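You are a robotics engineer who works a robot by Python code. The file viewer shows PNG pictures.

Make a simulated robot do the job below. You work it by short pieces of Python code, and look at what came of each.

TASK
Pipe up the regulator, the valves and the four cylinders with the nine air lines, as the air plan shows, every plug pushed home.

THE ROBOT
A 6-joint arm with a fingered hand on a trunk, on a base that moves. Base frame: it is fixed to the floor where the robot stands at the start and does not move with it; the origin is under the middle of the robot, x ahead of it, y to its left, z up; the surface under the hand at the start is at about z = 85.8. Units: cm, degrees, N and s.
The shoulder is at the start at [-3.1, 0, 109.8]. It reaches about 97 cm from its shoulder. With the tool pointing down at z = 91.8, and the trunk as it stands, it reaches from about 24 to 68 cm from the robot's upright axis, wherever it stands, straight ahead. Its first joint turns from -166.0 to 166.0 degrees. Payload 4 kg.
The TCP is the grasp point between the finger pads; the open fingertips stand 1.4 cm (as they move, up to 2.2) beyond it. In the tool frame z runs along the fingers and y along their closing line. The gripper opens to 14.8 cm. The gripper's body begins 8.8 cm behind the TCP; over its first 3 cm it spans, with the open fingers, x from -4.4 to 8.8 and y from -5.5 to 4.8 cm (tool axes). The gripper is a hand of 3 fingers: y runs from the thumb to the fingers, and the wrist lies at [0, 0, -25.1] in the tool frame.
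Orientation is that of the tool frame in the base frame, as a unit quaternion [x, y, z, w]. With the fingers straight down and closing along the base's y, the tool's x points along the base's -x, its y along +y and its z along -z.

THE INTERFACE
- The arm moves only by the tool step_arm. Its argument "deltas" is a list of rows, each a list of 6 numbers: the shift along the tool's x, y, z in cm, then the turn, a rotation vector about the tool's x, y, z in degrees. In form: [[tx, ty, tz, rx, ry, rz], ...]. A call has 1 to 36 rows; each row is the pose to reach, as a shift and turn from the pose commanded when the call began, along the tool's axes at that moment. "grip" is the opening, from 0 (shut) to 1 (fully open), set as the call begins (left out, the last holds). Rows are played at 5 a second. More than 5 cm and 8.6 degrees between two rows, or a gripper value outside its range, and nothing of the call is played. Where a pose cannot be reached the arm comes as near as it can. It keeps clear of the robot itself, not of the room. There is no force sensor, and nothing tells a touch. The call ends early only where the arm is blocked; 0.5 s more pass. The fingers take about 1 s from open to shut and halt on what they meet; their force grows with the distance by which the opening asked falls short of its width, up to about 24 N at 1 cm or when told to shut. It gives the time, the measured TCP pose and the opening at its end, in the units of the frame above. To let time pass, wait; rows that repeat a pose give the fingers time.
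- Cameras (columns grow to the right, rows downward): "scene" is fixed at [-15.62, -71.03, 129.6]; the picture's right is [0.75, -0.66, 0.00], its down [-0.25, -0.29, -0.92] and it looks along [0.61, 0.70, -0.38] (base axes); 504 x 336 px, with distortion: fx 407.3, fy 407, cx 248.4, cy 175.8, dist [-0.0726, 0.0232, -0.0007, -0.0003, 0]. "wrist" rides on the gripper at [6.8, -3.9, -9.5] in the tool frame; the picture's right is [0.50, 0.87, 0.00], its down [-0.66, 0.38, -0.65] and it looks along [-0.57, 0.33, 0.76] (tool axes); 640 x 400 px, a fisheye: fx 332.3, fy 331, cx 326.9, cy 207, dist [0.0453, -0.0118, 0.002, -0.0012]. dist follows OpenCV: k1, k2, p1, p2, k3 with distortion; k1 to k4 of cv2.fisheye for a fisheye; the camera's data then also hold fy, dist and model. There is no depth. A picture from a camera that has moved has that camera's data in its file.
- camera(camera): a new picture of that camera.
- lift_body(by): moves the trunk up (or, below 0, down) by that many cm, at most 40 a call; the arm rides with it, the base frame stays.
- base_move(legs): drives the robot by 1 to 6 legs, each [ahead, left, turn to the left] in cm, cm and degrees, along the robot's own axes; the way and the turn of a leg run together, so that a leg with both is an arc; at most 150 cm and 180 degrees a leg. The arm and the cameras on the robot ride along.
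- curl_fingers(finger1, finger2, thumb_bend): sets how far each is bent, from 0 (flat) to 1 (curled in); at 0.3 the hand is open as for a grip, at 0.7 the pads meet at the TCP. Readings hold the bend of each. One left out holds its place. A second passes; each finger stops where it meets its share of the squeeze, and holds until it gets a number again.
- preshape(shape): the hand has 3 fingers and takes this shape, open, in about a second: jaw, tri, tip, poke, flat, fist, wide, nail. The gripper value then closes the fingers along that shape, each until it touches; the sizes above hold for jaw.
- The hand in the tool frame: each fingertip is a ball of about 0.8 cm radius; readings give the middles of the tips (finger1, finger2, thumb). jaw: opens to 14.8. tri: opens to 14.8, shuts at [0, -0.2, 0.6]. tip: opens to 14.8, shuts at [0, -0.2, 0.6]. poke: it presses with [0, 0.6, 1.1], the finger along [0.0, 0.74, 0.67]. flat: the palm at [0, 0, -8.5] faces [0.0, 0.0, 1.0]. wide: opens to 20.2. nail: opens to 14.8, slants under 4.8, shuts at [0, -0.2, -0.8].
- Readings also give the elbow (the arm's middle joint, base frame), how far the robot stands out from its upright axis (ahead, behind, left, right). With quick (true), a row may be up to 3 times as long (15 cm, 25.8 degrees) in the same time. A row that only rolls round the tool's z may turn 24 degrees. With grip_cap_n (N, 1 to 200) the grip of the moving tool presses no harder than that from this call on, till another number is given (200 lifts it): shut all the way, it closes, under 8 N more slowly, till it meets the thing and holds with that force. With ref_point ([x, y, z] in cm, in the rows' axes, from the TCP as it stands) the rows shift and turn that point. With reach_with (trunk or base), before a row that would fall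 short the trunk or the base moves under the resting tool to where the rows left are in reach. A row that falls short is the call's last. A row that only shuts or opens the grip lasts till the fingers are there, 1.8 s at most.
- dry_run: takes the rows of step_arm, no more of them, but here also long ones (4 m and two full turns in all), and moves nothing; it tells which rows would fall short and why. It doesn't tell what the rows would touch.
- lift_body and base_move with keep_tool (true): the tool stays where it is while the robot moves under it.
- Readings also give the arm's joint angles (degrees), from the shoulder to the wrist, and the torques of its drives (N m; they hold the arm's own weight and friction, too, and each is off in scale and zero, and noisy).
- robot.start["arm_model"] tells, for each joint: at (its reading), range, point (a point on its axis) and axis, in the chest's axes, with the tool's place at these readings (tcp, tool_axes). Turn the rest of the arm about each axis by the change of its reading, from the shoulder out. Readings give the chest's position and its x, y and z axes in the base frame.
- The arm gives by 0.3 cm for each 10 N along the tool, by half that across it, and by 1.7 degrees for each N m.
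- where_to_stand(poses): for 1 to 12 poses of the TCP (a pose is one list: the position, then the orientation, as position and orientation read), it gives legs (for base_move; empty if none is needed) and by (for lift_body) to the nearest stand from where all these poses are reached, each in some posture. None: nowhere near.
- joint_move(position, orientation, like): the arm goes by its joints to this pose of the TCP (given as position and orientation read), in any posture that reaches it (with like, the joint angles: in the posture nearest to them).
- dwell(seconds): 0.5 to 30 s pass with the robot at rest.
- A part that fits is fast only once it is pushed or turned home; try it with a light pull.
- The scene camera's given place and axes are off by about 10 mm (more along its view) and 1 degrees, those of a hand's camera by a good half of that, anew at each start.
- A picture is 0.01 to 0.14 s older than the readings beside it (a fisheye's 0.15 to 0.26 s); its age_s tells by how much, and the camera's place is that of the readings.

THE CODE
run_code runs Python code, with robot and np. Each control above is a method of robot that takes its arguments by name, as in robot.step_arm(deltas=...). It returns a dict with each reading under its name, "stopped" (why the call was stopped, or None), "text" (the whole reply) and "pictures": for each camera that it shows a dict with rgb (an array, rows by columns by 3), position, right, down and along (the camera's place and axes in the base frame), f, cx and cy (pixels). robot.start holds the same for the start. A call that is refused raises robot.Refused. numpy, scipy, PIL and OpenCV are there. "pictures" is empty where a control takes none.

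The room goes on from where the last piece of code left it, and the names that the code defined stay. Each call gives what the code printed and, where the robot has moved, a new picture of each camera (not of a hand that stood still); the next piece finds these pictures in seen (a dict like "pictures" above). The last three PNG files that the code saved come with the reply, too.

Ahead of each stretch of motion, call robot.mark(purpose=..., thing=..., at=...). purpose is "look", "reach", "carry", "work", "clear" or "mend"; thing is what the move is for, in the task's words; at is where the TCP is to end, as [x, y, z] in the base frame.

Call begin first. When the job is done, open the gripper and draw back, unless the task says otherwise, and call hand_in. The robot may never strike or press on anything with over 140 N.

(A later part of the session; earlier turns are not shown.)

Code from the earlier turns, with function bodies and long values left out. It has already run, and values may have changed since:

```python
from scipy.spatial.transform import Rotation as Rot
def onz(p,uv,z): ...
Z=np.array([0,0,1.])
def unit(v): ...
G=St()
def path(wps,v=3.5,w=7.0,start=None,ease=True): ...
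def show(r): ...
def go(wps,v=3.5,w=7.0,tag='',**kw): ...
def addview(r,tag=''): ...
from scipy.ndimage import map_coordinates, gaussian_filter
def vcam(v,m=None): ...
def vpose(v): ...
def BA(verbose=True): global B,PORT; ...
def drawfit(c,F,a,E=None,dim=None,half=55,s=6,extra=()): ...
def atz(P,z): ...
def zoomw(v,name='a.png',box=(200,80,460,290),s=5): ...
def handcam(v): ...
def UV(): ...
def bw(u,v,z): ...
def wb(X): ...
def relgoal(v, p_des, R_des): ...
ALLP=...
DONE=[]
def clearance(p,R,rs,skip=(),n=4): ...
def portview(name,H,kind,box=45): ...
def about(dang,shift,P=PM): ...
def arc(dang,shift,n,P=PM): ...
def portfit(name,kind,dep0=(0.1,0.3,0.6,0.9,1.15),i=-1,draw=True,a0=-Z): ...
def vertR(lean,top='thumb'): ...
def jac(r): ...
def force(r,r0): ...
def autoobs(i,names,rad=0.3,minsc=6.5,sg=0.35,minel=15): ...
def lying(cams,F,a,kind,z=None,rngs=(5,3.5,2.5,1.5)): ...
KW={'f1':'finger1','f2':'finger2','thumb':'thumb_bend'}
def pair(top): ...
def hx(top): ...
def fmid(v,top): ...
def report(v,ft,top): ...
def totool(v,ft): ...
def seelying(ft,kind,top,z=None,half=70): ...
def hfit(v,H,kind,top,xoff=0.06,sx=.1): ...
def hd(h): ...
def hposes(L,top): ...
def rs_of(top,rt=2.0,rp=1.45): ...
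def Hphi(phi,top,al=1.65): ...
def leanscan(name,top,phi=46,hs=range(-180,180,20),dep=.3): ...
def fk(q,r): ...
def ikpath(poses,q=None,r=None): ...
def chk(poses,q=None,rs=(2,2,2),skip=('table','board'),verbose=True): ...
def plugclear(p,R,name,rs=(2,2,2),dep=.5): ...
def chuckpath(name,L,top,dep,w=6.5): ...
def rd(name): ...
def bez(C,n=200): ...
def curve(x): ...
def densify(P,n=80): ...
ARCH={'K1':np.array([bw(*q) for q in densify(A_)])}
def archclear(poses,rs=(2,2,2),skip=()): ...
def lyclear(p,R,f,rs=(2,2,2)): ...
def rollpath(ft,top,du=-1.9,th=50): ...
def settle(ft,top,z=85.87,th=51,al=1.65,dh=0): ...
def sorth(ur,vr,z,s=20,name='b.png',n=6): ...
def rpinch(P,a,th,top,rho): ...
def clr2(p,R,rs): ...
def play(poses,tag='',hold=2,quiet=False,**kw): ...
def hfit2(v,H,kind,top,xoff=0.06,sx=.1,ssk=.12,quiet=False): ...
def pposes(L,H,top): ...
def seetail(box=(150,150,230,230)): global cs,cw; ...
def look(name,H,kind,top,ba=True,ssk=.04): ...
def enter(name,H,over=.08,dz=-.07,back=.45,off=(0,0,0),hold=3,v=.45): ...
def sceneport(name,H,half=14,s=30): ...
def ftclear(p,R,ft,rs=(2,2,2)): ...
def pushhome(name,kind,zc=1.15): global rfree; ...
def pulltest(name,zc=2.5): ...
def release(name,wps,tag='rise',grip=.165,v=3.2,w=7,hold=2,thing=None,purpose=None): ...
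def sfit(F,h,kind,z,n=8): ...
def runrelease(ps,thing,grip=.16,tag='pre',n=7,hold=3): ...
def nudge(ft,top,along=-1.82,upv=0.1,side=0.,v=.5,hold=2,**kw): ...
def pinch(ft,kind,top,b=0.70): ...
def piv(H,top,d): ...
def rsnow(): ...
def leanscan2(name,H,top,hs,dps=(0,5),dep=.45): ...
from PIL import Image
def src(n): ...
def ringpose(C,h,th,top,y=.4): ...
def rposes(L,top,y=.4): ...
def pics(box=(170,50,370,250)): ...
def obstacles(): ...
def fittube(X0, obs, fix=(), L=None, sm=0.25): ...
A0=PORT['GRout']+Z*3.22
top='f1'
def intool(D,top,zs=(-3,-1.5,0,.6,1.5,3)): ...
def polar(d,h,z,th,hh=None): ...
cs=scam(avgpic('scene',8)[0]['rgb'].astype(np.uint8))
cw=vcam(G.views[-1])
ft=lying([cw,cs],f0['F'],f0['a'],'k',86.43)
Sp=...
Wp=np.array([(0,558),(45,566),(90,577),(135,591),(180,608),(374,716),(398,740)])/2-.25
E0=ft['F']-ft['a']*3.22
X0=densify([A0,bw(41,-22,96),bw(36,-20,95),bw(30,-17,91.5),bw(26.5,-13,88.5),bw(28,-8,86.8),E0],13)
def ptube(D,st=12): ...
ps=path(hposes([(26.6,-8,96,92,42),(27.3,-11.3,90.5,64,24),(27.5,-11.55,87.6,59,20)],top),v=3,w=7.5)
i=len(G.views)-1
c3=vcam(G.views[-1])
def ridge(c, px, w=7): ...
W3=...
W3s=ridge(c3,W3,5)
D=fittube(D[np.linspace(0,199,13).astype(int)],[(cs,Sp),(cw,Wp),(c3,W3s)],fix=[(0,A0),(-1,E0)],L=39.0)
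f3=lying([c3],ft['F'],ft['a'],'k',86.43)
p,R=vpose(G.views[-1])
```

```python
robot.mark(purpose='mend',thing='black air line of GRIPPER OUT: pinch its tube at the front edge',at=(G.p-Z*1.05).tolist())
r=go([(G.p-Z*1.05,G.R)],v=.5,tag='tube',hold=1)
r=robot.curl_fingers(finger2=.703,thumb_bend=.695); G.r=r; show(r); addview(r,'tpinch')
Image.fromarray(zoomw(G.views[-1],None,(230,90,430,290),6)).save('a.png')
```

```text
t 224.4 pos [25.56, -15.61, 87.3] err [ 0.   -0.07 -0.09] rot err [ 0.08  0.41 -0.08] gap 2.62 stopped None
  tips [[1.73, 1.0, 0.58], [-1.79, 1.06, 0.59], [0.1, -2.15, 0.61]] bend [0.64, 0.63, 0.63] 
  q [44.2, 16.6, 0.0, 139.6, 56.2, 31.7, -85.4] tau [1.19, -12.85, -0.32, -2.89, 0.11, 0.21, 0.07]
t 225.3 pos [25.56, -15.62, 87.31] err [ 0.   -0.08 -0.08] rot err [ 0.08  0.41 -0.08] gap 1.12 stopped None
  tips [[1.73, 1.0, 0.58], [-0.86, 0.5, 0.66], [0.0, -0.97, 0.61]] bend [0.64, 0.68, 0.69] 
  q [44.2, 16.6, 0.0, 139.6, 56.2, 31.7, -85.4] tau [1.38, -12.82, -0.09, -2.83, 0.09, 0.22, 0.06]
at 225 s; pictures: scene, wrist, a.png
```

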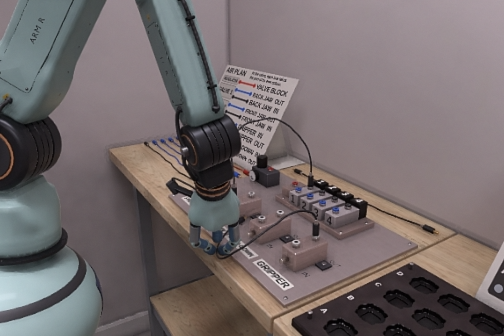

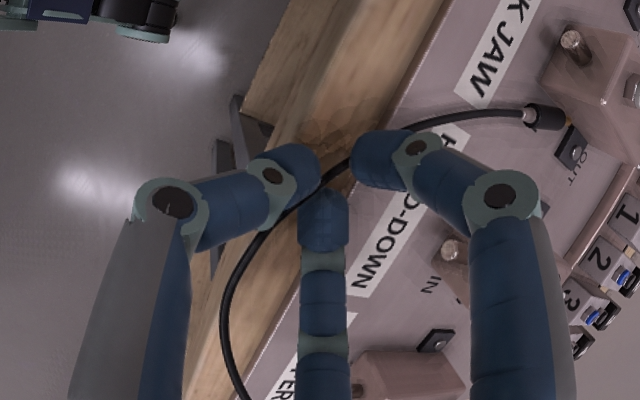

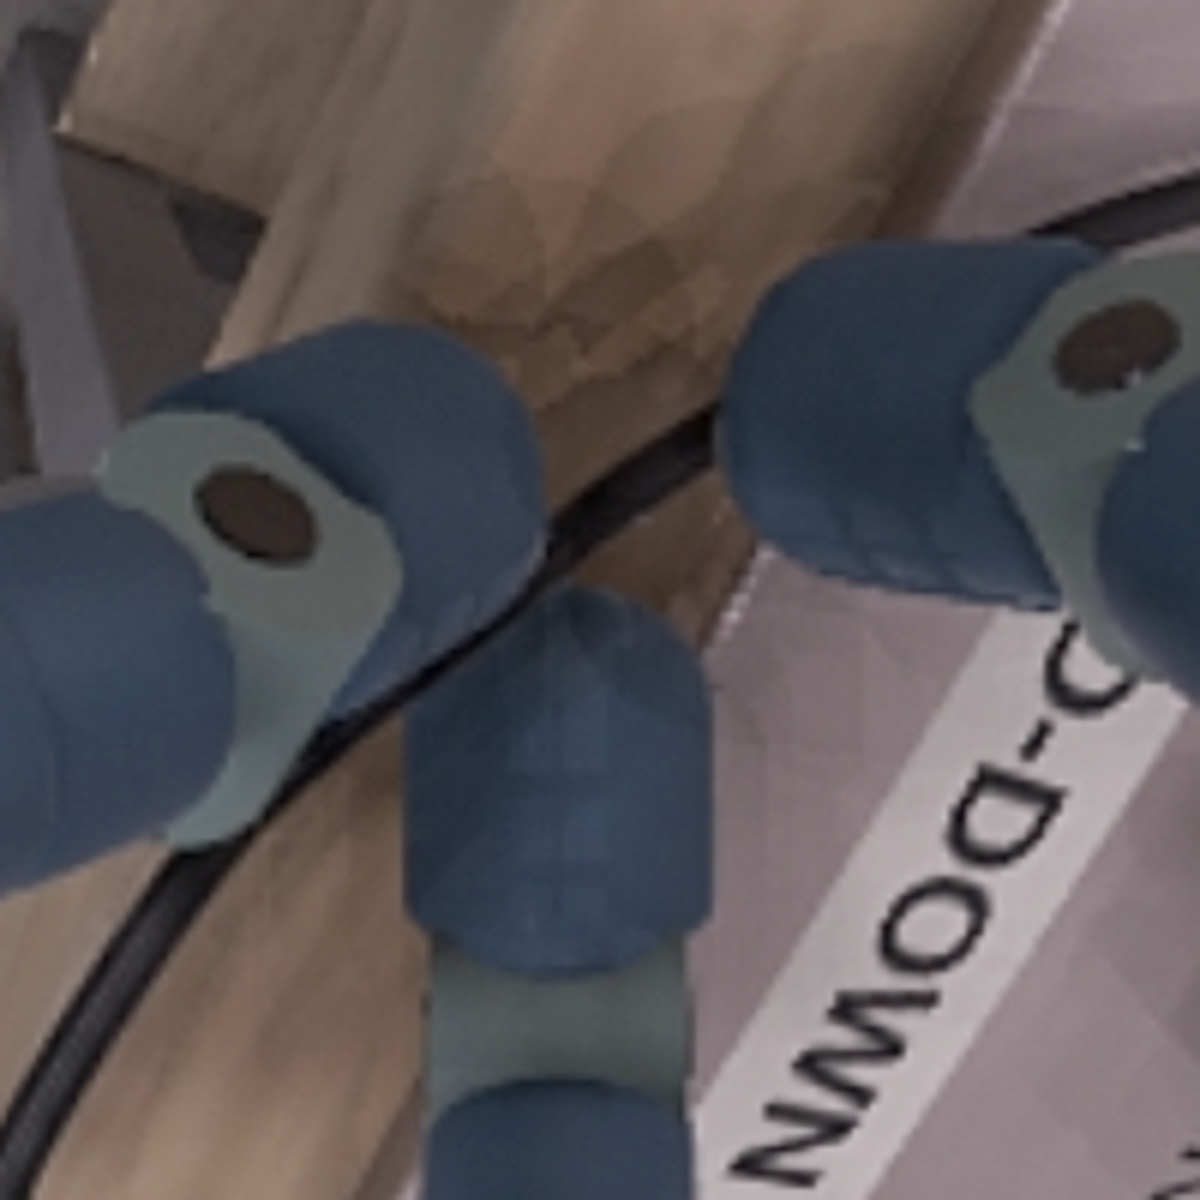

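```python
ps=path(hposes([(25.2,-12.6,89,72,20),(24.2,-10.5,90.5,98,24),(26.2,-6.5,89.3,106,27),(28,-3.8,87.4,104,28)],top),v=1.5,w=4.5)
Q=chk(ps,rs=(2,1.4,1.4)); print(archclear(ps))
robot.mark(purpose='mend',thing='black air line of GRIPPER OUT: lay its free plug on the front strip',at=ps[-1][0].tolist())
r=play(ps,tag='lay',hold=3); pics((150,150,330,280))
```

```text
rows 16 end q [  33.   20.    0.  131.   38.   46. -100.] min margin [116.  97.  99.   7. 110.  66.  71.] min q6 33 max step 5 err 0.02 clear ((4.19, 'f2.1', 'BJrod'), 15)
[(7.0, 'f2.0', 'K1', 15)]
t 229.2 pos [26.96, -8.0, 88.29] err [ 0.01 -0.03 -0.02] rot err [ 0.24 -0.12 -0.04] gap 1.12 stopped None
  tips [[1.73, 1.0, 0.58], [-0.86, 0.5, 0.66], [0.0, -0.97, 0.61]] bend [0.64, 0.68, 0.69] 
  q [33.2, 20.1, 0.0, 131.2, 38.2, 46.7, -100.9] tau [1.44, -14.61, -0.27, -2.95, 0.11, 0.41, 0.04]
at 229 s; pictures: scene, wrist, w.png, s.png
```

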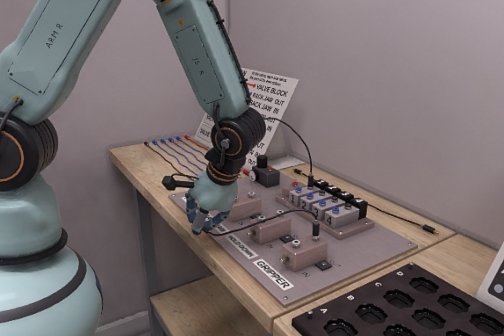

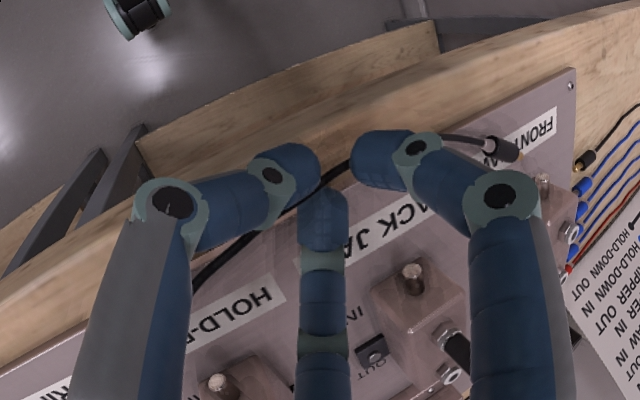

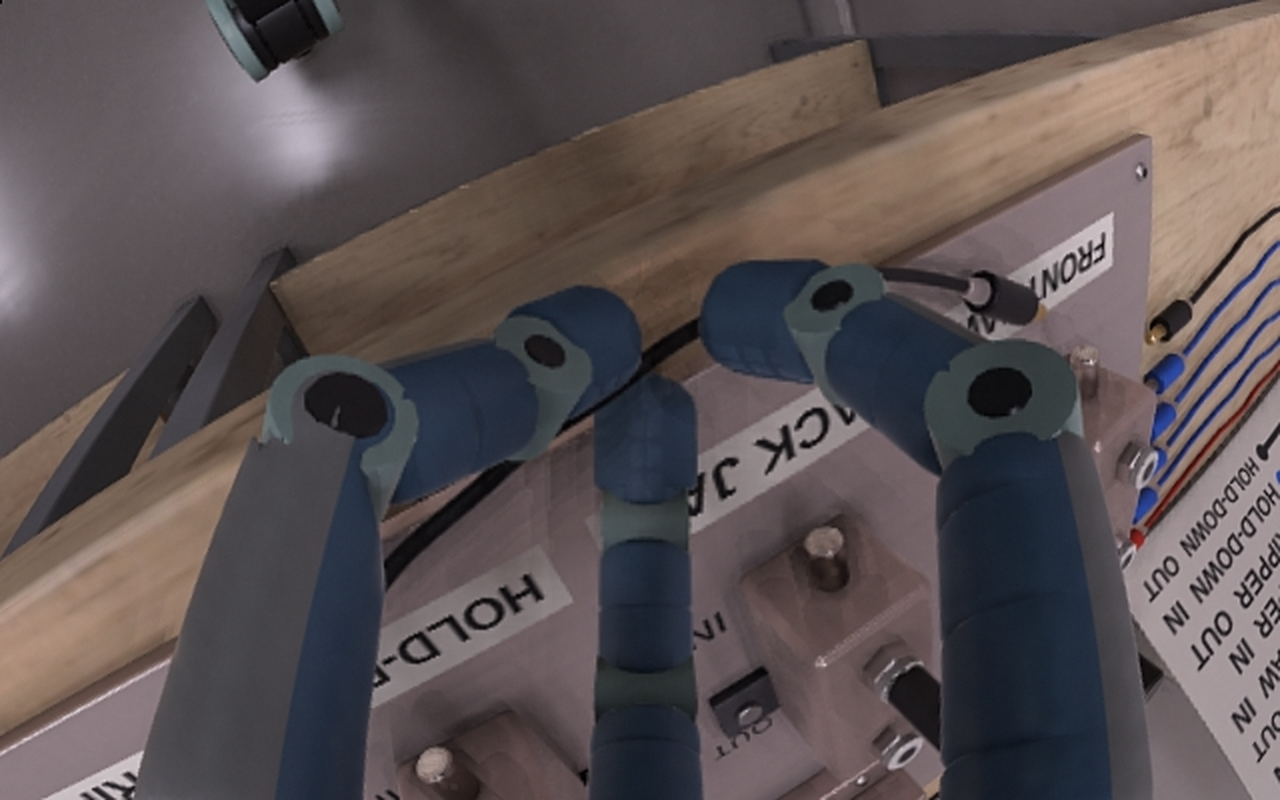

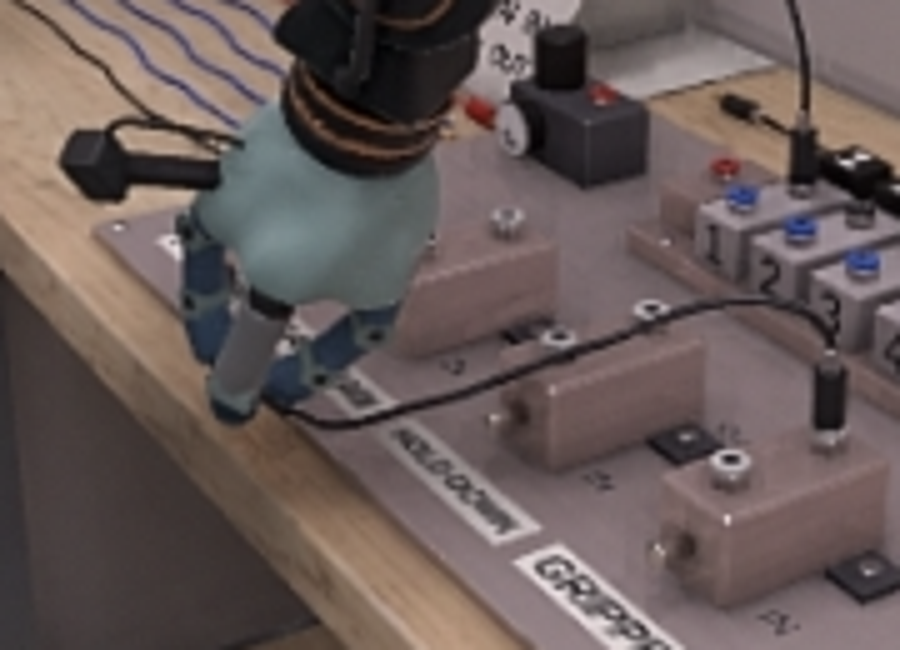

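```python
c=vcam(G.views[-1]); Fq=onz(c,np.array([1030,309])/2,86.43); Rq=onz(c,np.array([985,293])/2,86.43); print(wb(Fq),wb(Rq))
ft=seelying(dict(F=Fq,a=unit(Fq-Rq)),'k',top,86.43,50)
def ptest(ft,top,als=(1.65,),dhs=(0,),ths=(50,),z=86.65,rs=(2,2,1.9)):
  for al in als:
    for dh in dhs:
      for th in ths:
        a=Rot.from_euler('z',dh,degrees=True).apply(ft['a']); p,R=rpinch(atz(ft['F']-ft['a']*al,z),a,th,top,0)
        print(al,dh,th,wb(ft['F']-ft['a']*al),clearance(p,R,rs,skip=('board','table'),n=3),np.round(ikpath(path([(p,R)]))[-1]))
ptest(ft,top,dhs=(-8,0,8))
```

```text
[32.92  9.7  86.43] [31.42  7.53 86.43]
lying [32.57  9.22 86.41] heading 55.9 phi 61.0 skew 48.1 | along -13.14 up 0.95 side -2.25 n [43] rms 0.45
1.65 -8 50 [31.64  7.85 86.43] [(1.37, 'f1.2', 'FJrod'), (1.99, 'f2.0', 'BJrod'), (2.69, 'f1.2', 'FJ')] [  24.   26.    0.  155.  122.   58. -128.    0.]
1.65 0 50 [31.64  7.85 86.43] [(1.29, 'f2.0', 'BJrod'), (1.45, 'f1.2', 'FJrod'), (2.62, 'f2.0', 'BJ')] [  26.   27.    0.  150.  110.   55. -124.    0.]
1.65 8 50 [31.64  7.85 86.43] [(0.85, 'f2.0', 'BJrod'), (1.58, 'f1.2', 'FJrod'), (1.77, 'f2.0', 'BJ')] [  27.   27.    0.  146.   99.   54. -120.    0.]
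at 229 s; pictures: a.png
```

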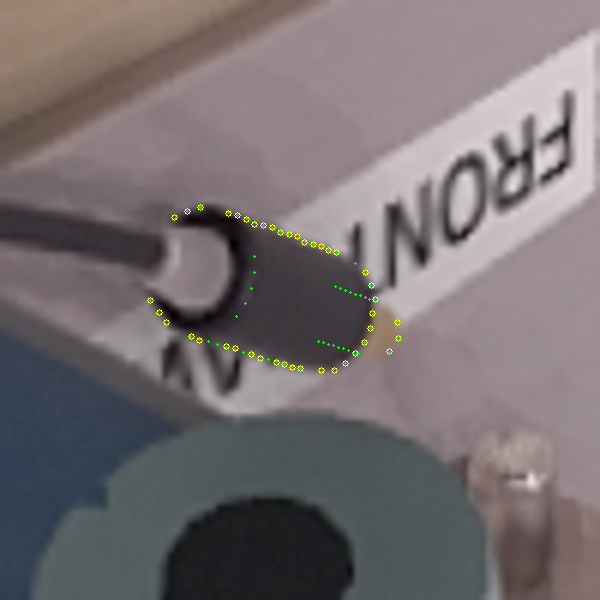

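```python
ps=path(hposes([(30,-3.7,87.45,114,28),(31.8,-3.2,87.3,123,28)],top),v=1.0,w=4)
Q=chk(ps,rs=(2,1.4,1.4)); print(archclear(ps))
robot.mark(purpose='mend',thing='black air line of GRIPPER OUT: turn its free plug on the front strip',at=ps[-1][0].tolist())
r=play(ps,tag='lay',hold=2); 
ft=seelying(dict(F=bw(32,10.5,86.43),a=hd(72)),'k',top,86.43,50); ptest(ft,top,dhs=(0,)); pics((150,150,330,280))
```

```text
rows 6 end q [  26.   25.    0.  120.   27.   53. -102.] min margin [132.  93.  99.  17. 127.  62.  70.] min q6 47 max step 2 err 0.02 clear ((0.26, 'f2.1', 'BJ'), 5)
[(3.3, 'f2.0', 'K1', 5)]
t 230.9 pos [30.74, -8.27, 88.18] err [ 0.08 -0.22 -0.03] rot err [ 0.07  0.11 -0.07] gap 1.13 stopped None
  tips [[1.73, 1.0, 0.58], [-0.86, 0.5, 0.66], [0.0, -0.97, 0.61]] bend [0.64, 0.68, 0.69] 
  q [26.6, 24.8, 0.0, 119.6, 26.9, 53.5, -101.6] tau [1.78, -16.41, -0.25, -3.53, 0.17, 0.35, 0.01]
lying [31.31 10.65 86.4 ] heading 80.2 phi 61.1 skew 42.8 | along -13.46 up 0.85 side -2.02 n [46] rms 0.44
1.65 0 50 [31.03  9.03 86.42] [(1.58, 'f2.0', 'BJ'), (1.85, 'f2.0', 'BJrod'), (1.88, 'f2.2', 'FJrod')] [  26.   28.    0.  138.   80.   55. -114.    0.]
at 231 s; pictures: scene, wrist, a.png, w.png, s.png
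```

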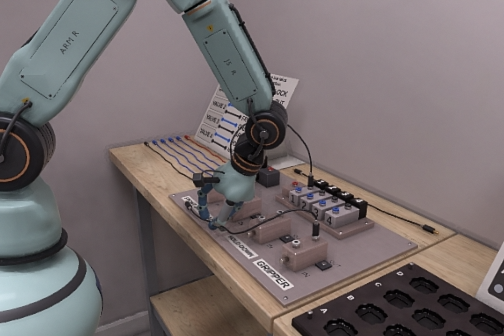

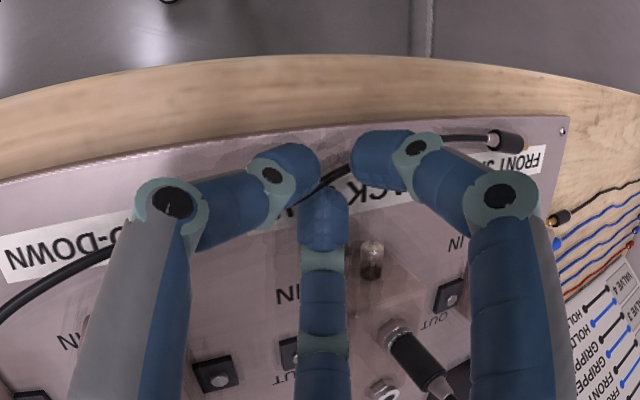

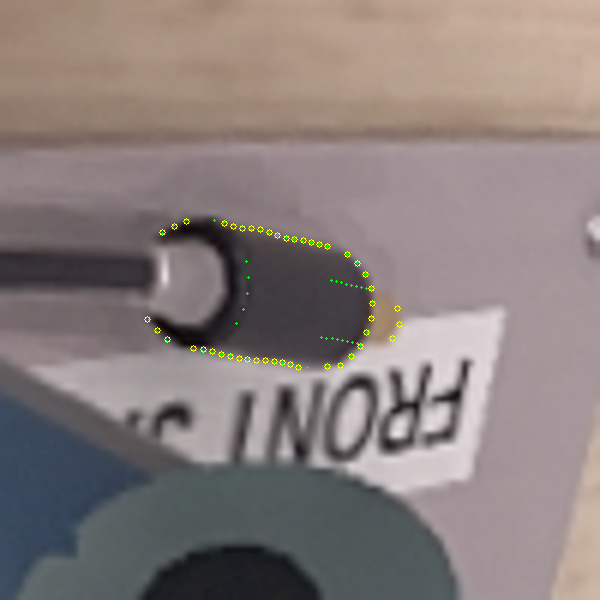

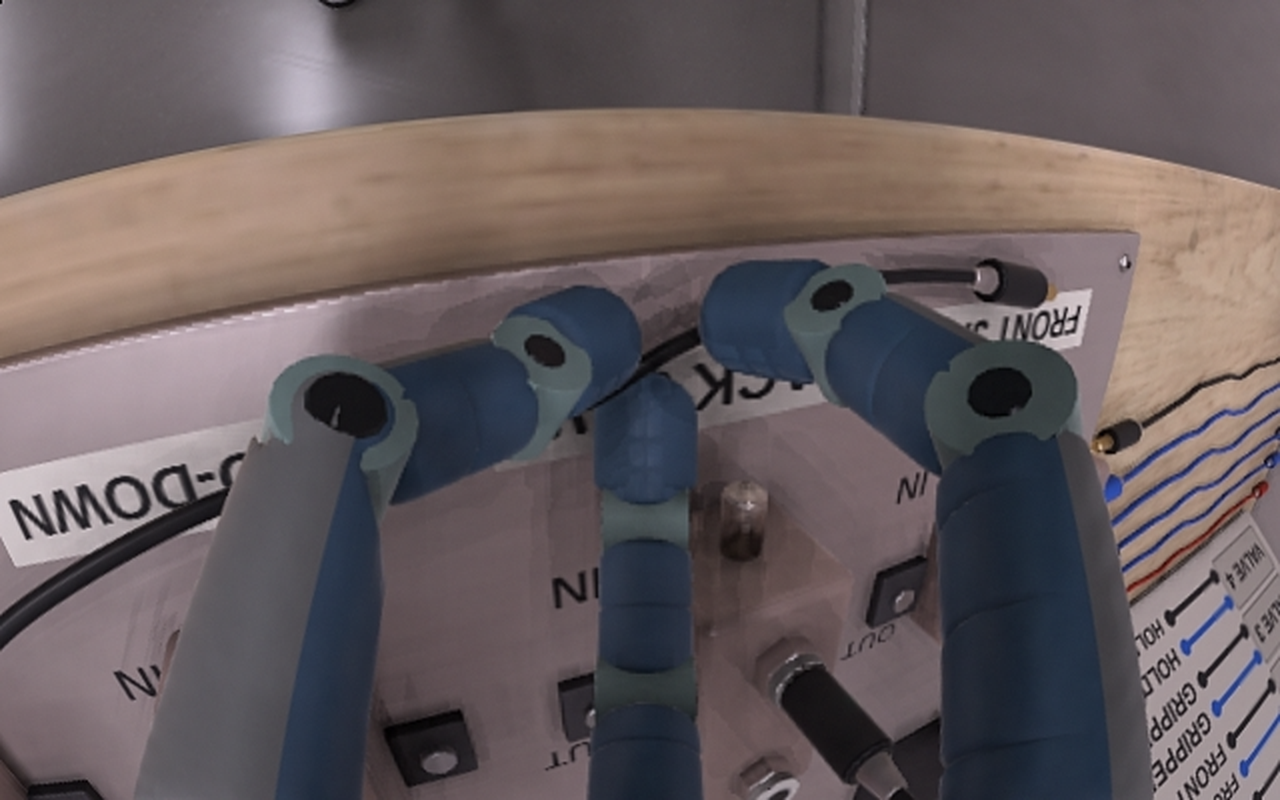

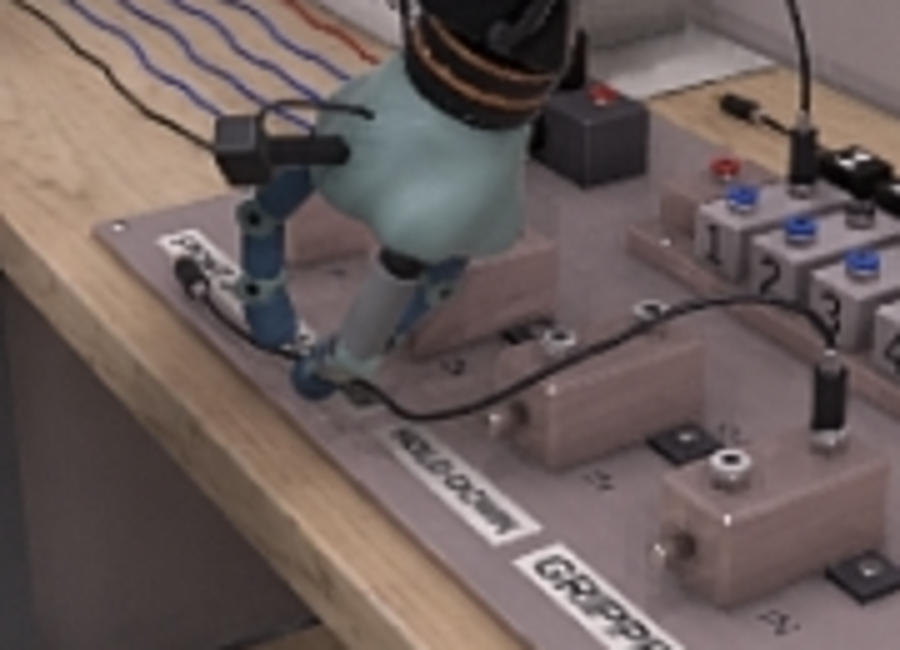

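```python
P=wb(ft['F']-ft['a']*1.7)
ps=[(G.p,G.R)]*2+path(hposes([(31.2,-2.3,89.6,115,30),(30.7,4,90,92,42),(P[0]-.1,P[1]-.6,87.7,79,50)],top),v=2.5,w=6.5)
Q=chk(ps,rs=(2,2,2)); print(archclear(ps))
robot.mark(purpose='reach',thing='free plug of the black air line of GRIPPER OUT',at=ps[-1][0].tolist())
r=play(ps,tag='pre',hold=2,grip=.15)
ft=seelying(ft,'k',top,86.43); ptest(ft,top,dhs=(0,)); pics((150,150,330,280))
```

```text
rows 11 end q [  27.   26.    0.  139.   79.   55. -112.] min margin [135.  92.  99.   8.  85.  59.  60.] min q6 53 max step 10 err 0.02 clear ((-0.01, 'f2.1', 'BJ'), 0)
[(1.6, 'f2.0', 'K1', 6)]
t 234.0 pos [31.97, 3.09, 88.88] err [ 0.07 -0.09  0.18] rot err [-0.04 -0.11  0.08] gap 2.29 stopped None
  tips [[1.52, 0.92, 0.56], [-1.54, 1.01, 0.59], [-0.03, -1.87, 0.6]] bend [0.64, 0.64, 0.64] 
  q [27.4, 26.2, 0.0, 139.1, 78.9, 55.1, -112.4] tau [1.0, -14.38, 0.23, -1.79, 0.02, 0.79, 0.06]
lying [31.35 10.65 86.34] heading 87.8 phi 39.2 skew -8.7 | along -2.41 up 1.32 side 0.23 n [41] rms 0.95
1.65 0 50 [31.29  9.   86.37] [(0.83, 'f2.0', 'BJ'), (1.55, 'f2.2', 'FJrod'), (1.76, 'f2.1', 'FJ')] [  25.   29.    0.  134.   71.   56. -110.    0.]
at 234 s; pictures: scene, wrist, a.png, w.png, s.png
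```

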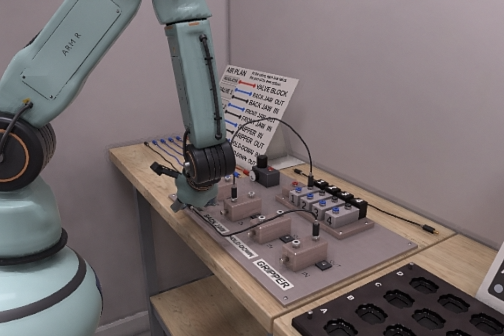

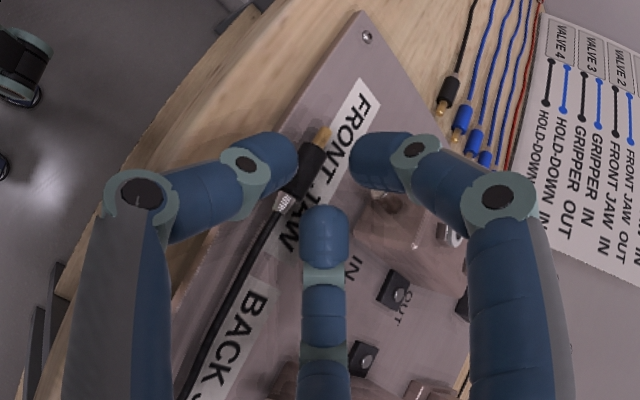

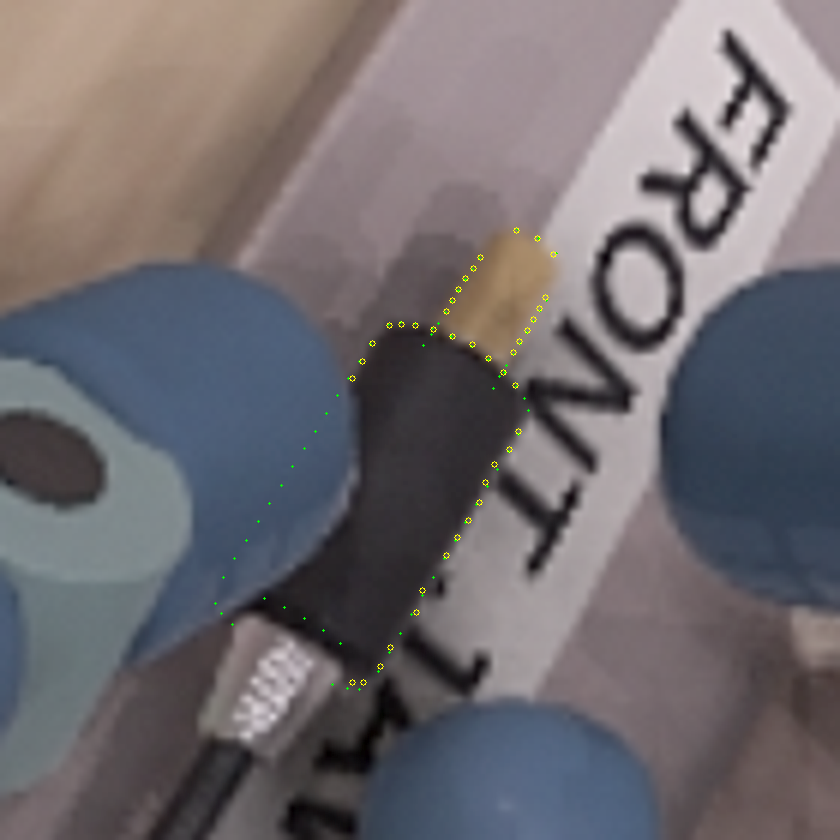

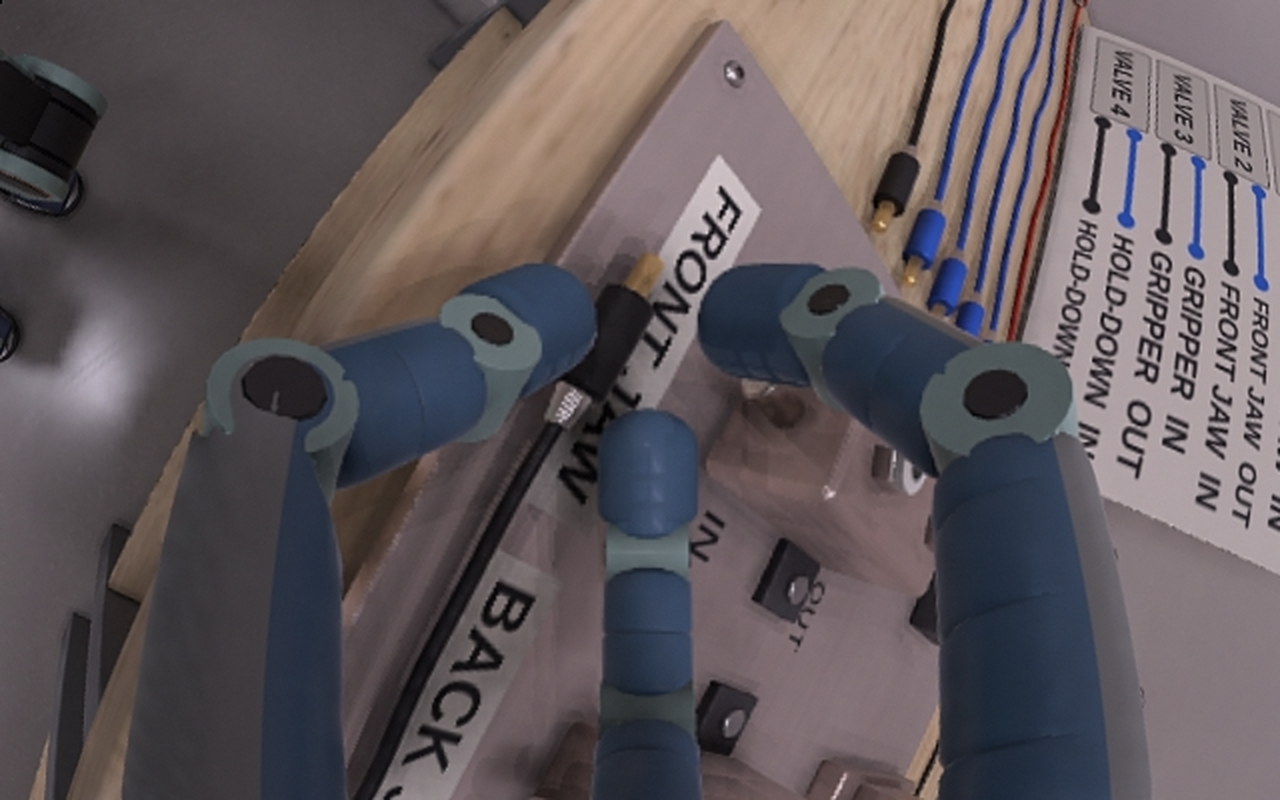

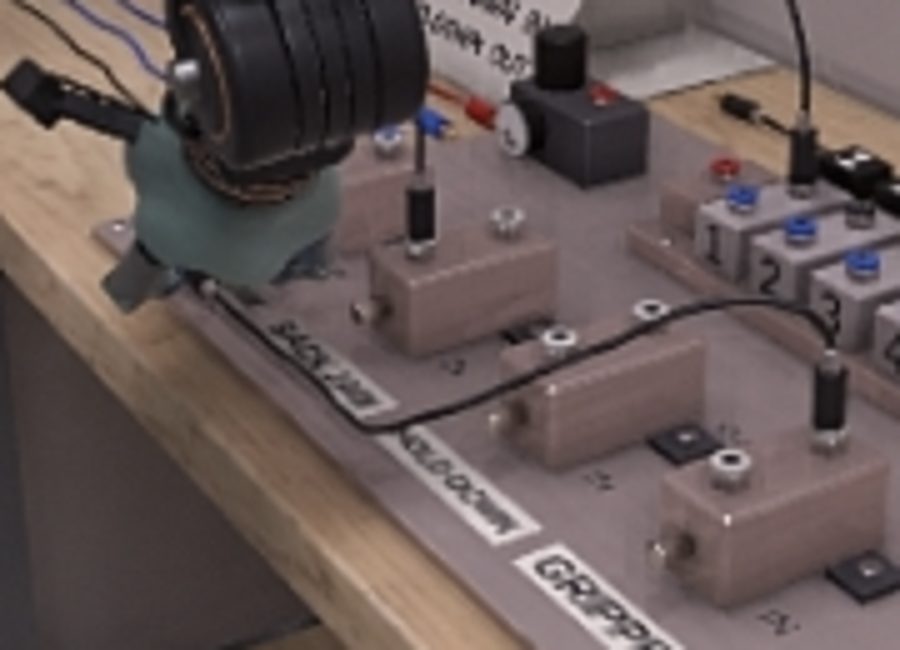

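```python
def settle2(ft,top,zmid,al=1.72,th=51,rho=0,dh=0,v=.55,w=3.5,hold=2):
    vw=G.views[-1]; a=Rot.from_euler('z',dh,degrees=True).apply(ft['a']); _,R=rpinch(ft['F'],a,th,top,rho)
    p=atz(ft['F']-ft['a']*al,zmid)-R.apply(fmid(vw,top)); pg,Rg=relgoal(vw,p,R); d=pg-G.p; print('settle',wb(d))
    wps=[(pg,Rg)]
    if d[2]<-.6: wps=[(pg-Z*d[2]*.55,Rg),(pg,Rg)]
    robot.mark(purpose='reach',thing='plug of the air line',at=pg.tolist())
    return go(wps,v=v,w=w,tag='settle',hold=hold)
r=settle2(ft,top,86.6,rho=-3,dh=-1.5)
ft=seelying(ft,'k',top,86.43)
p,R=vpose(G.views[-1]); print([wb(p+R.apply(t)) for t in G.views[-1]['tips']])
```

```text
settle [ 0.19  0.64 -1.1 ]
t 235.5 pos [32.12, 3.8, 87.71] err [-0.07  0.01  0.11] rot err [ 0.31  0.48 -0.08] gap 2.28 stopped None
  tips [[1.52, 0.92, 0.56], [-1.54, 1.01, 0.59], [-0.03, -1.87, 0.6]] bend [0.64, 0.64, 0.64] 
  q [26.2, 29.4, 0.0, 135.8, 75.5, 56.5, -115.9] tau [1.63, -15.77, -0.29, -1.75, 0.2, 0.14, 0.03]
lying [31.44 10.71 86.26] heading 88.5 phi 38.4 skew -2.5 | along -1.75 up 0.30 side 0.20 n [55] rms 0.86
[array([31.23, 10.62, 88.68]), array([32.8 ,  8.89, 86.7 ]), array([29.56,  9.04, 86.45])]
at 236 s; pictures: scene, wrist, a.png
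```

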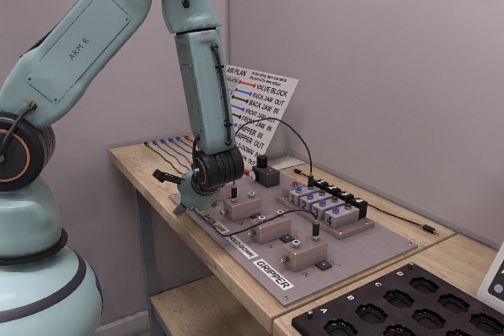

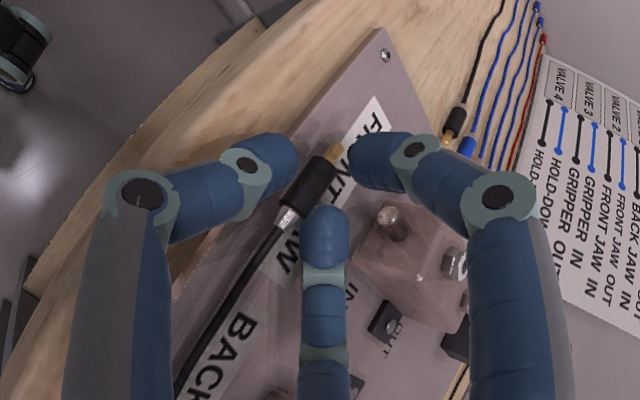

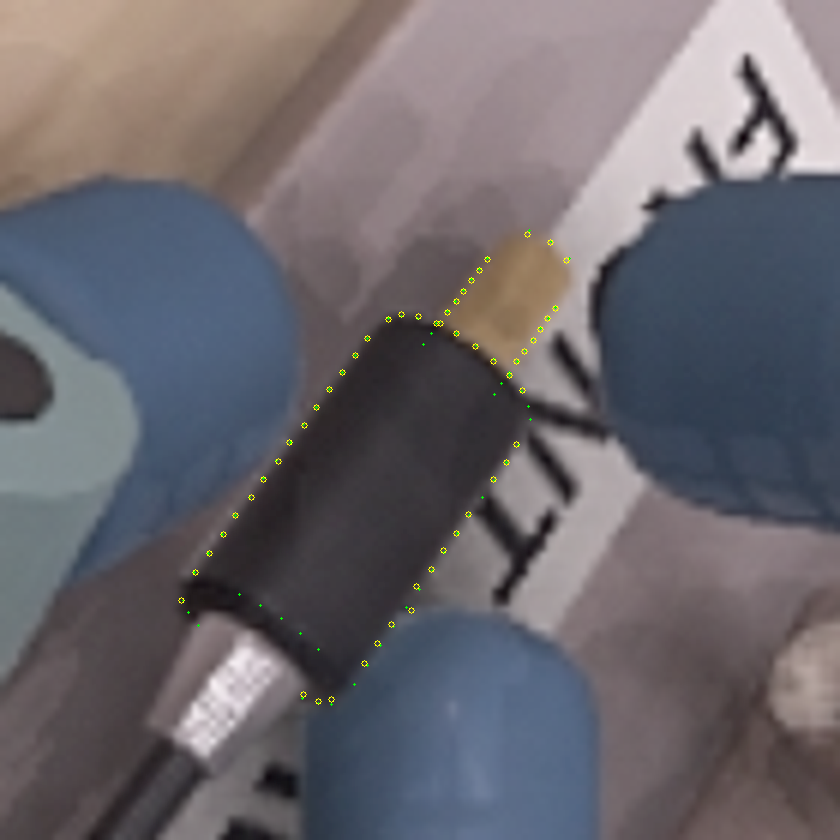

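```python
r=nudge(ft,top,along=-1.72,upv=.1,side=-.02)
ft=seelying(ft,'k',top,86.3)
p,R=vpose(G.views[-1]); print([wb(p+R.apply(t)) for t in G.views[-1]['tips']])
```

```text
nudge [ 0.23  0.02 -0.19]
t 236.2 pos [32.15, 3.76, 87.82] err [-0.28 -0.01  0.41] rot err [ 0.23  0.54 -0.06] gap 2.34 stopped None
  tips [[1.52, 0.92, 0.56], [-1.54, 1.01, 0.59], [-0.03, -1.87, 0.6]] bend [0.64, 0.64, 0.64] 
  q [26.0, 29.4, 0.0, 135.5, 75.3, 56.4, -115.5] tau [1.31, -14.79, 0.0, -4.45, 1.06, -0.91, -0.1]
lying [31.53 10.77 86.25] heading 88.7 phi 38.6 skew -2.5 | along -1.75 up 0.31 side 0.18 n [53] rms 0.57
[array([31.34, 10.68, 88.66]), array([32.91,  8.96, 86.68]), array([29.67,  9.1 , 86.44])]
at 236 s; pictures: scene, wrist, a.png
```

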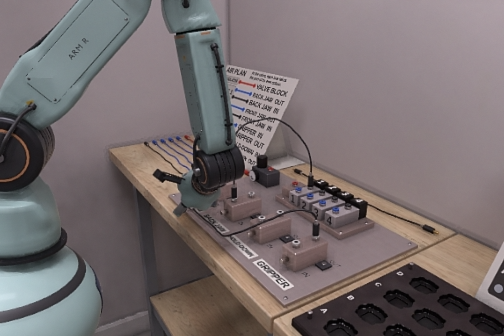

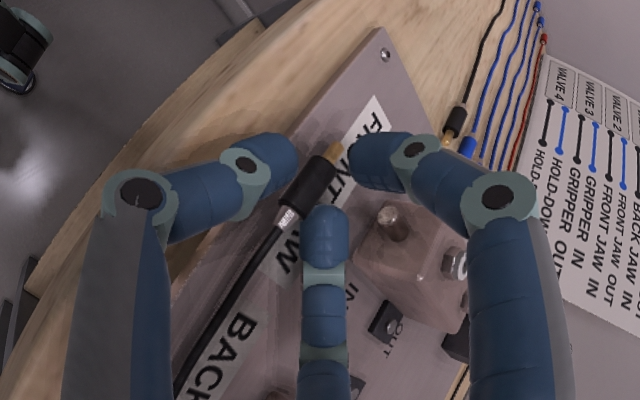

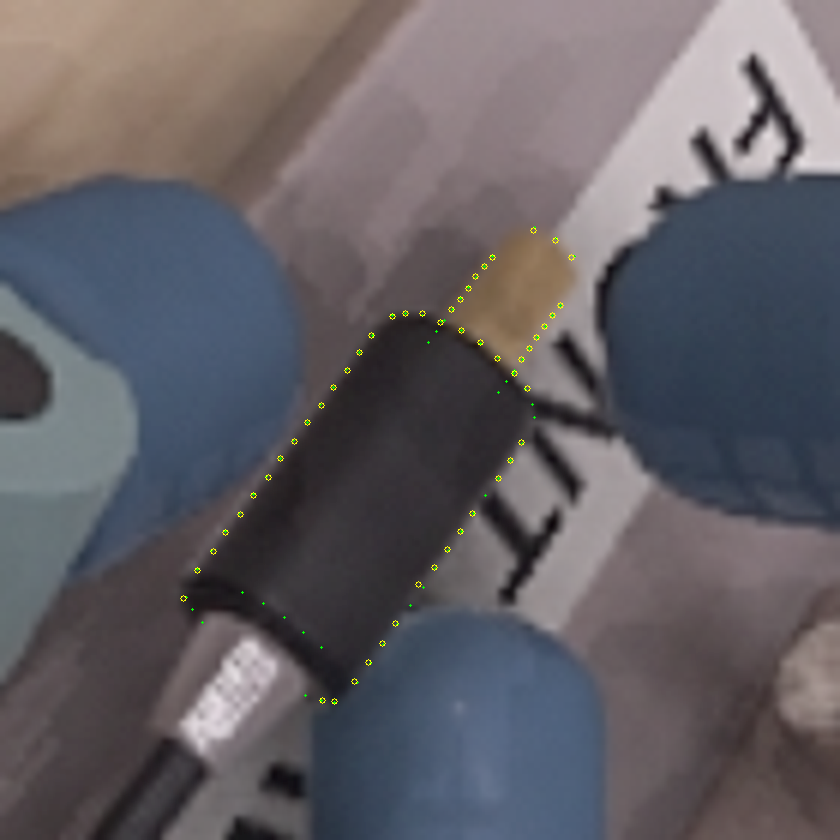

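```python
def pinch(ft,kind,top,b=0.70,bt=.685):
    H=totool(G.views[-1],ft)
    r=robot.curl_fingers(**{KW[k]:(bt if k=='thumb' else b) for k in pair(top)}); G.r=r; show(r); v=addview(r,'pinch'); print('r',np.hypot(*v['tips'][:,:2].T))
    H=hfit2(v,H,kind,top,ssk=.06); Image.fromarray(drawfit(handcam(v),H['F'],H['a'],H['E'][0],None,60,7)).save('a.png'); return H
H=pinch(ft,'k',top)
```

```text
t 237.5 pos [31.97, 3.64, 87.73] err [-0.46 -0.13  0.32] rot err [ 0.1   0.79 -0.06] gap 1.66 stopped None
  tips [[1.52, 0.92, 0.56], [-0.6, 0.52, 0.69], [-0.02, -1.72, 0.9]] bend [0.64, 0.7, 0.68] 
  q [26.2, 29.3, 0.0, 135.5, 74.6, 56.4, -114.9] tau [-0.16, -13.69, -0.12, -5.27, 1.74, -1.05, -0.15]
r [1.78 0.79 1.72]
in hand F [ 0.36 -0.25  2.3 ] a [0.57 0.26 0.78] phi 38.4 skew -3.4 | along -1.65 up 0.34 side 0.07 n [42] rms 0.55
at 238 s; pictures: scene, wrist, a.png
```

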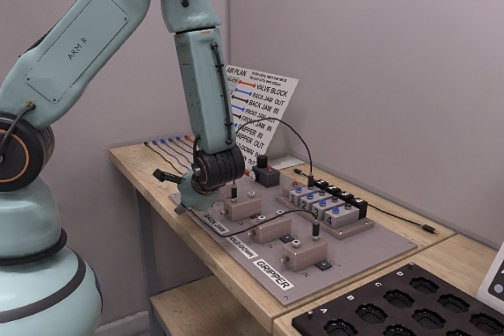

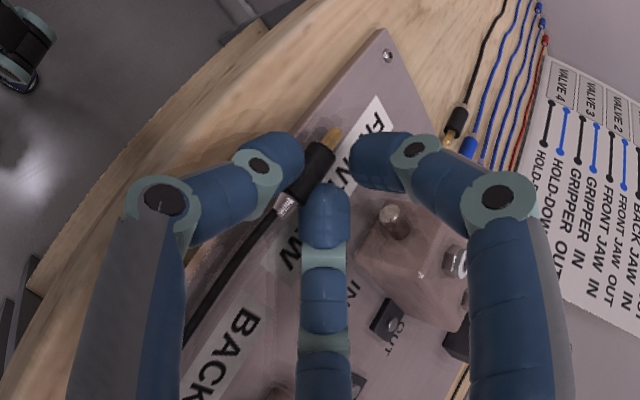

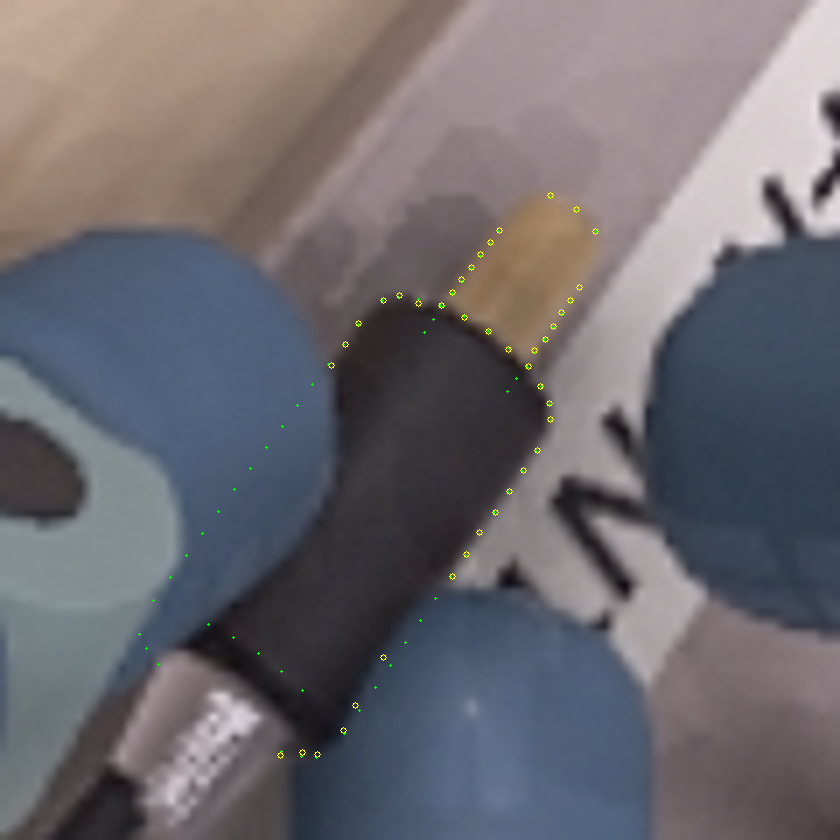

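```python
ps=path([(G.p+bw(-.3,-.1,1.0),G.R)]+pposes([(31,6.5,90.5,88,46)],H,top),v=1.0,w=4)
Q=chk(ps); print(archclear(ps))
robot.mark(purpose='carry',thing='black air line from GRIPPER OUT to valve 3',at=ps[-1][0].tolist())
r=play(ps,tag='lift',hold=1); v=G.views[-1]; print('r',np.hypot(*v['tips'][:,:2].T))
H=hfit2(v,H,'k',top,ssk=.08); Image.fromarray(drawfit(handcam(v),H['F'],H['a'],H['E'][0],None,60,7)).save('a.png')
```

```text
rows 7 end q [  28.   21.    0.  133.   62.   57. -100.] min margin [136.  89.  99.  11.  88.  58.  56.] min q6 56 max step 3 err 0.01 clear ((1.21, 'f2.0', 'BJ'), 0)
[(1.7, 'f2.0', 'K1', 6)]
t 239.6 pos [32.01, 1.17, 91.71] err [ 0.1   0.11 -0.09] rot err [-0.02 -0.06 -0.27] gap 0.94 stopped None
  tips [[1.52, 0.92, 0.56], [-0.78, 0.4, 0.61], [-0.03, -0.81, 0.74]] bend [0.64, 0.69, 0.7] 
  q [28.1, 20.6, 0.0, 133.7, 62.5, 56.6, -100.8] tau [0.77, -13.66, -0.36, -2.95, 0.15, 0.65, 0.07]
r [1.78 0.88 0.81]
in hand F [0.84 0.39 2.54] a [0.67 0.32 0.67] phi 47.6 skew -3.2 | along -2.27 up 0.45 side 0.02 n [3] rms 0.20
at 240 s; pictures: scene, wrist, a.png
```

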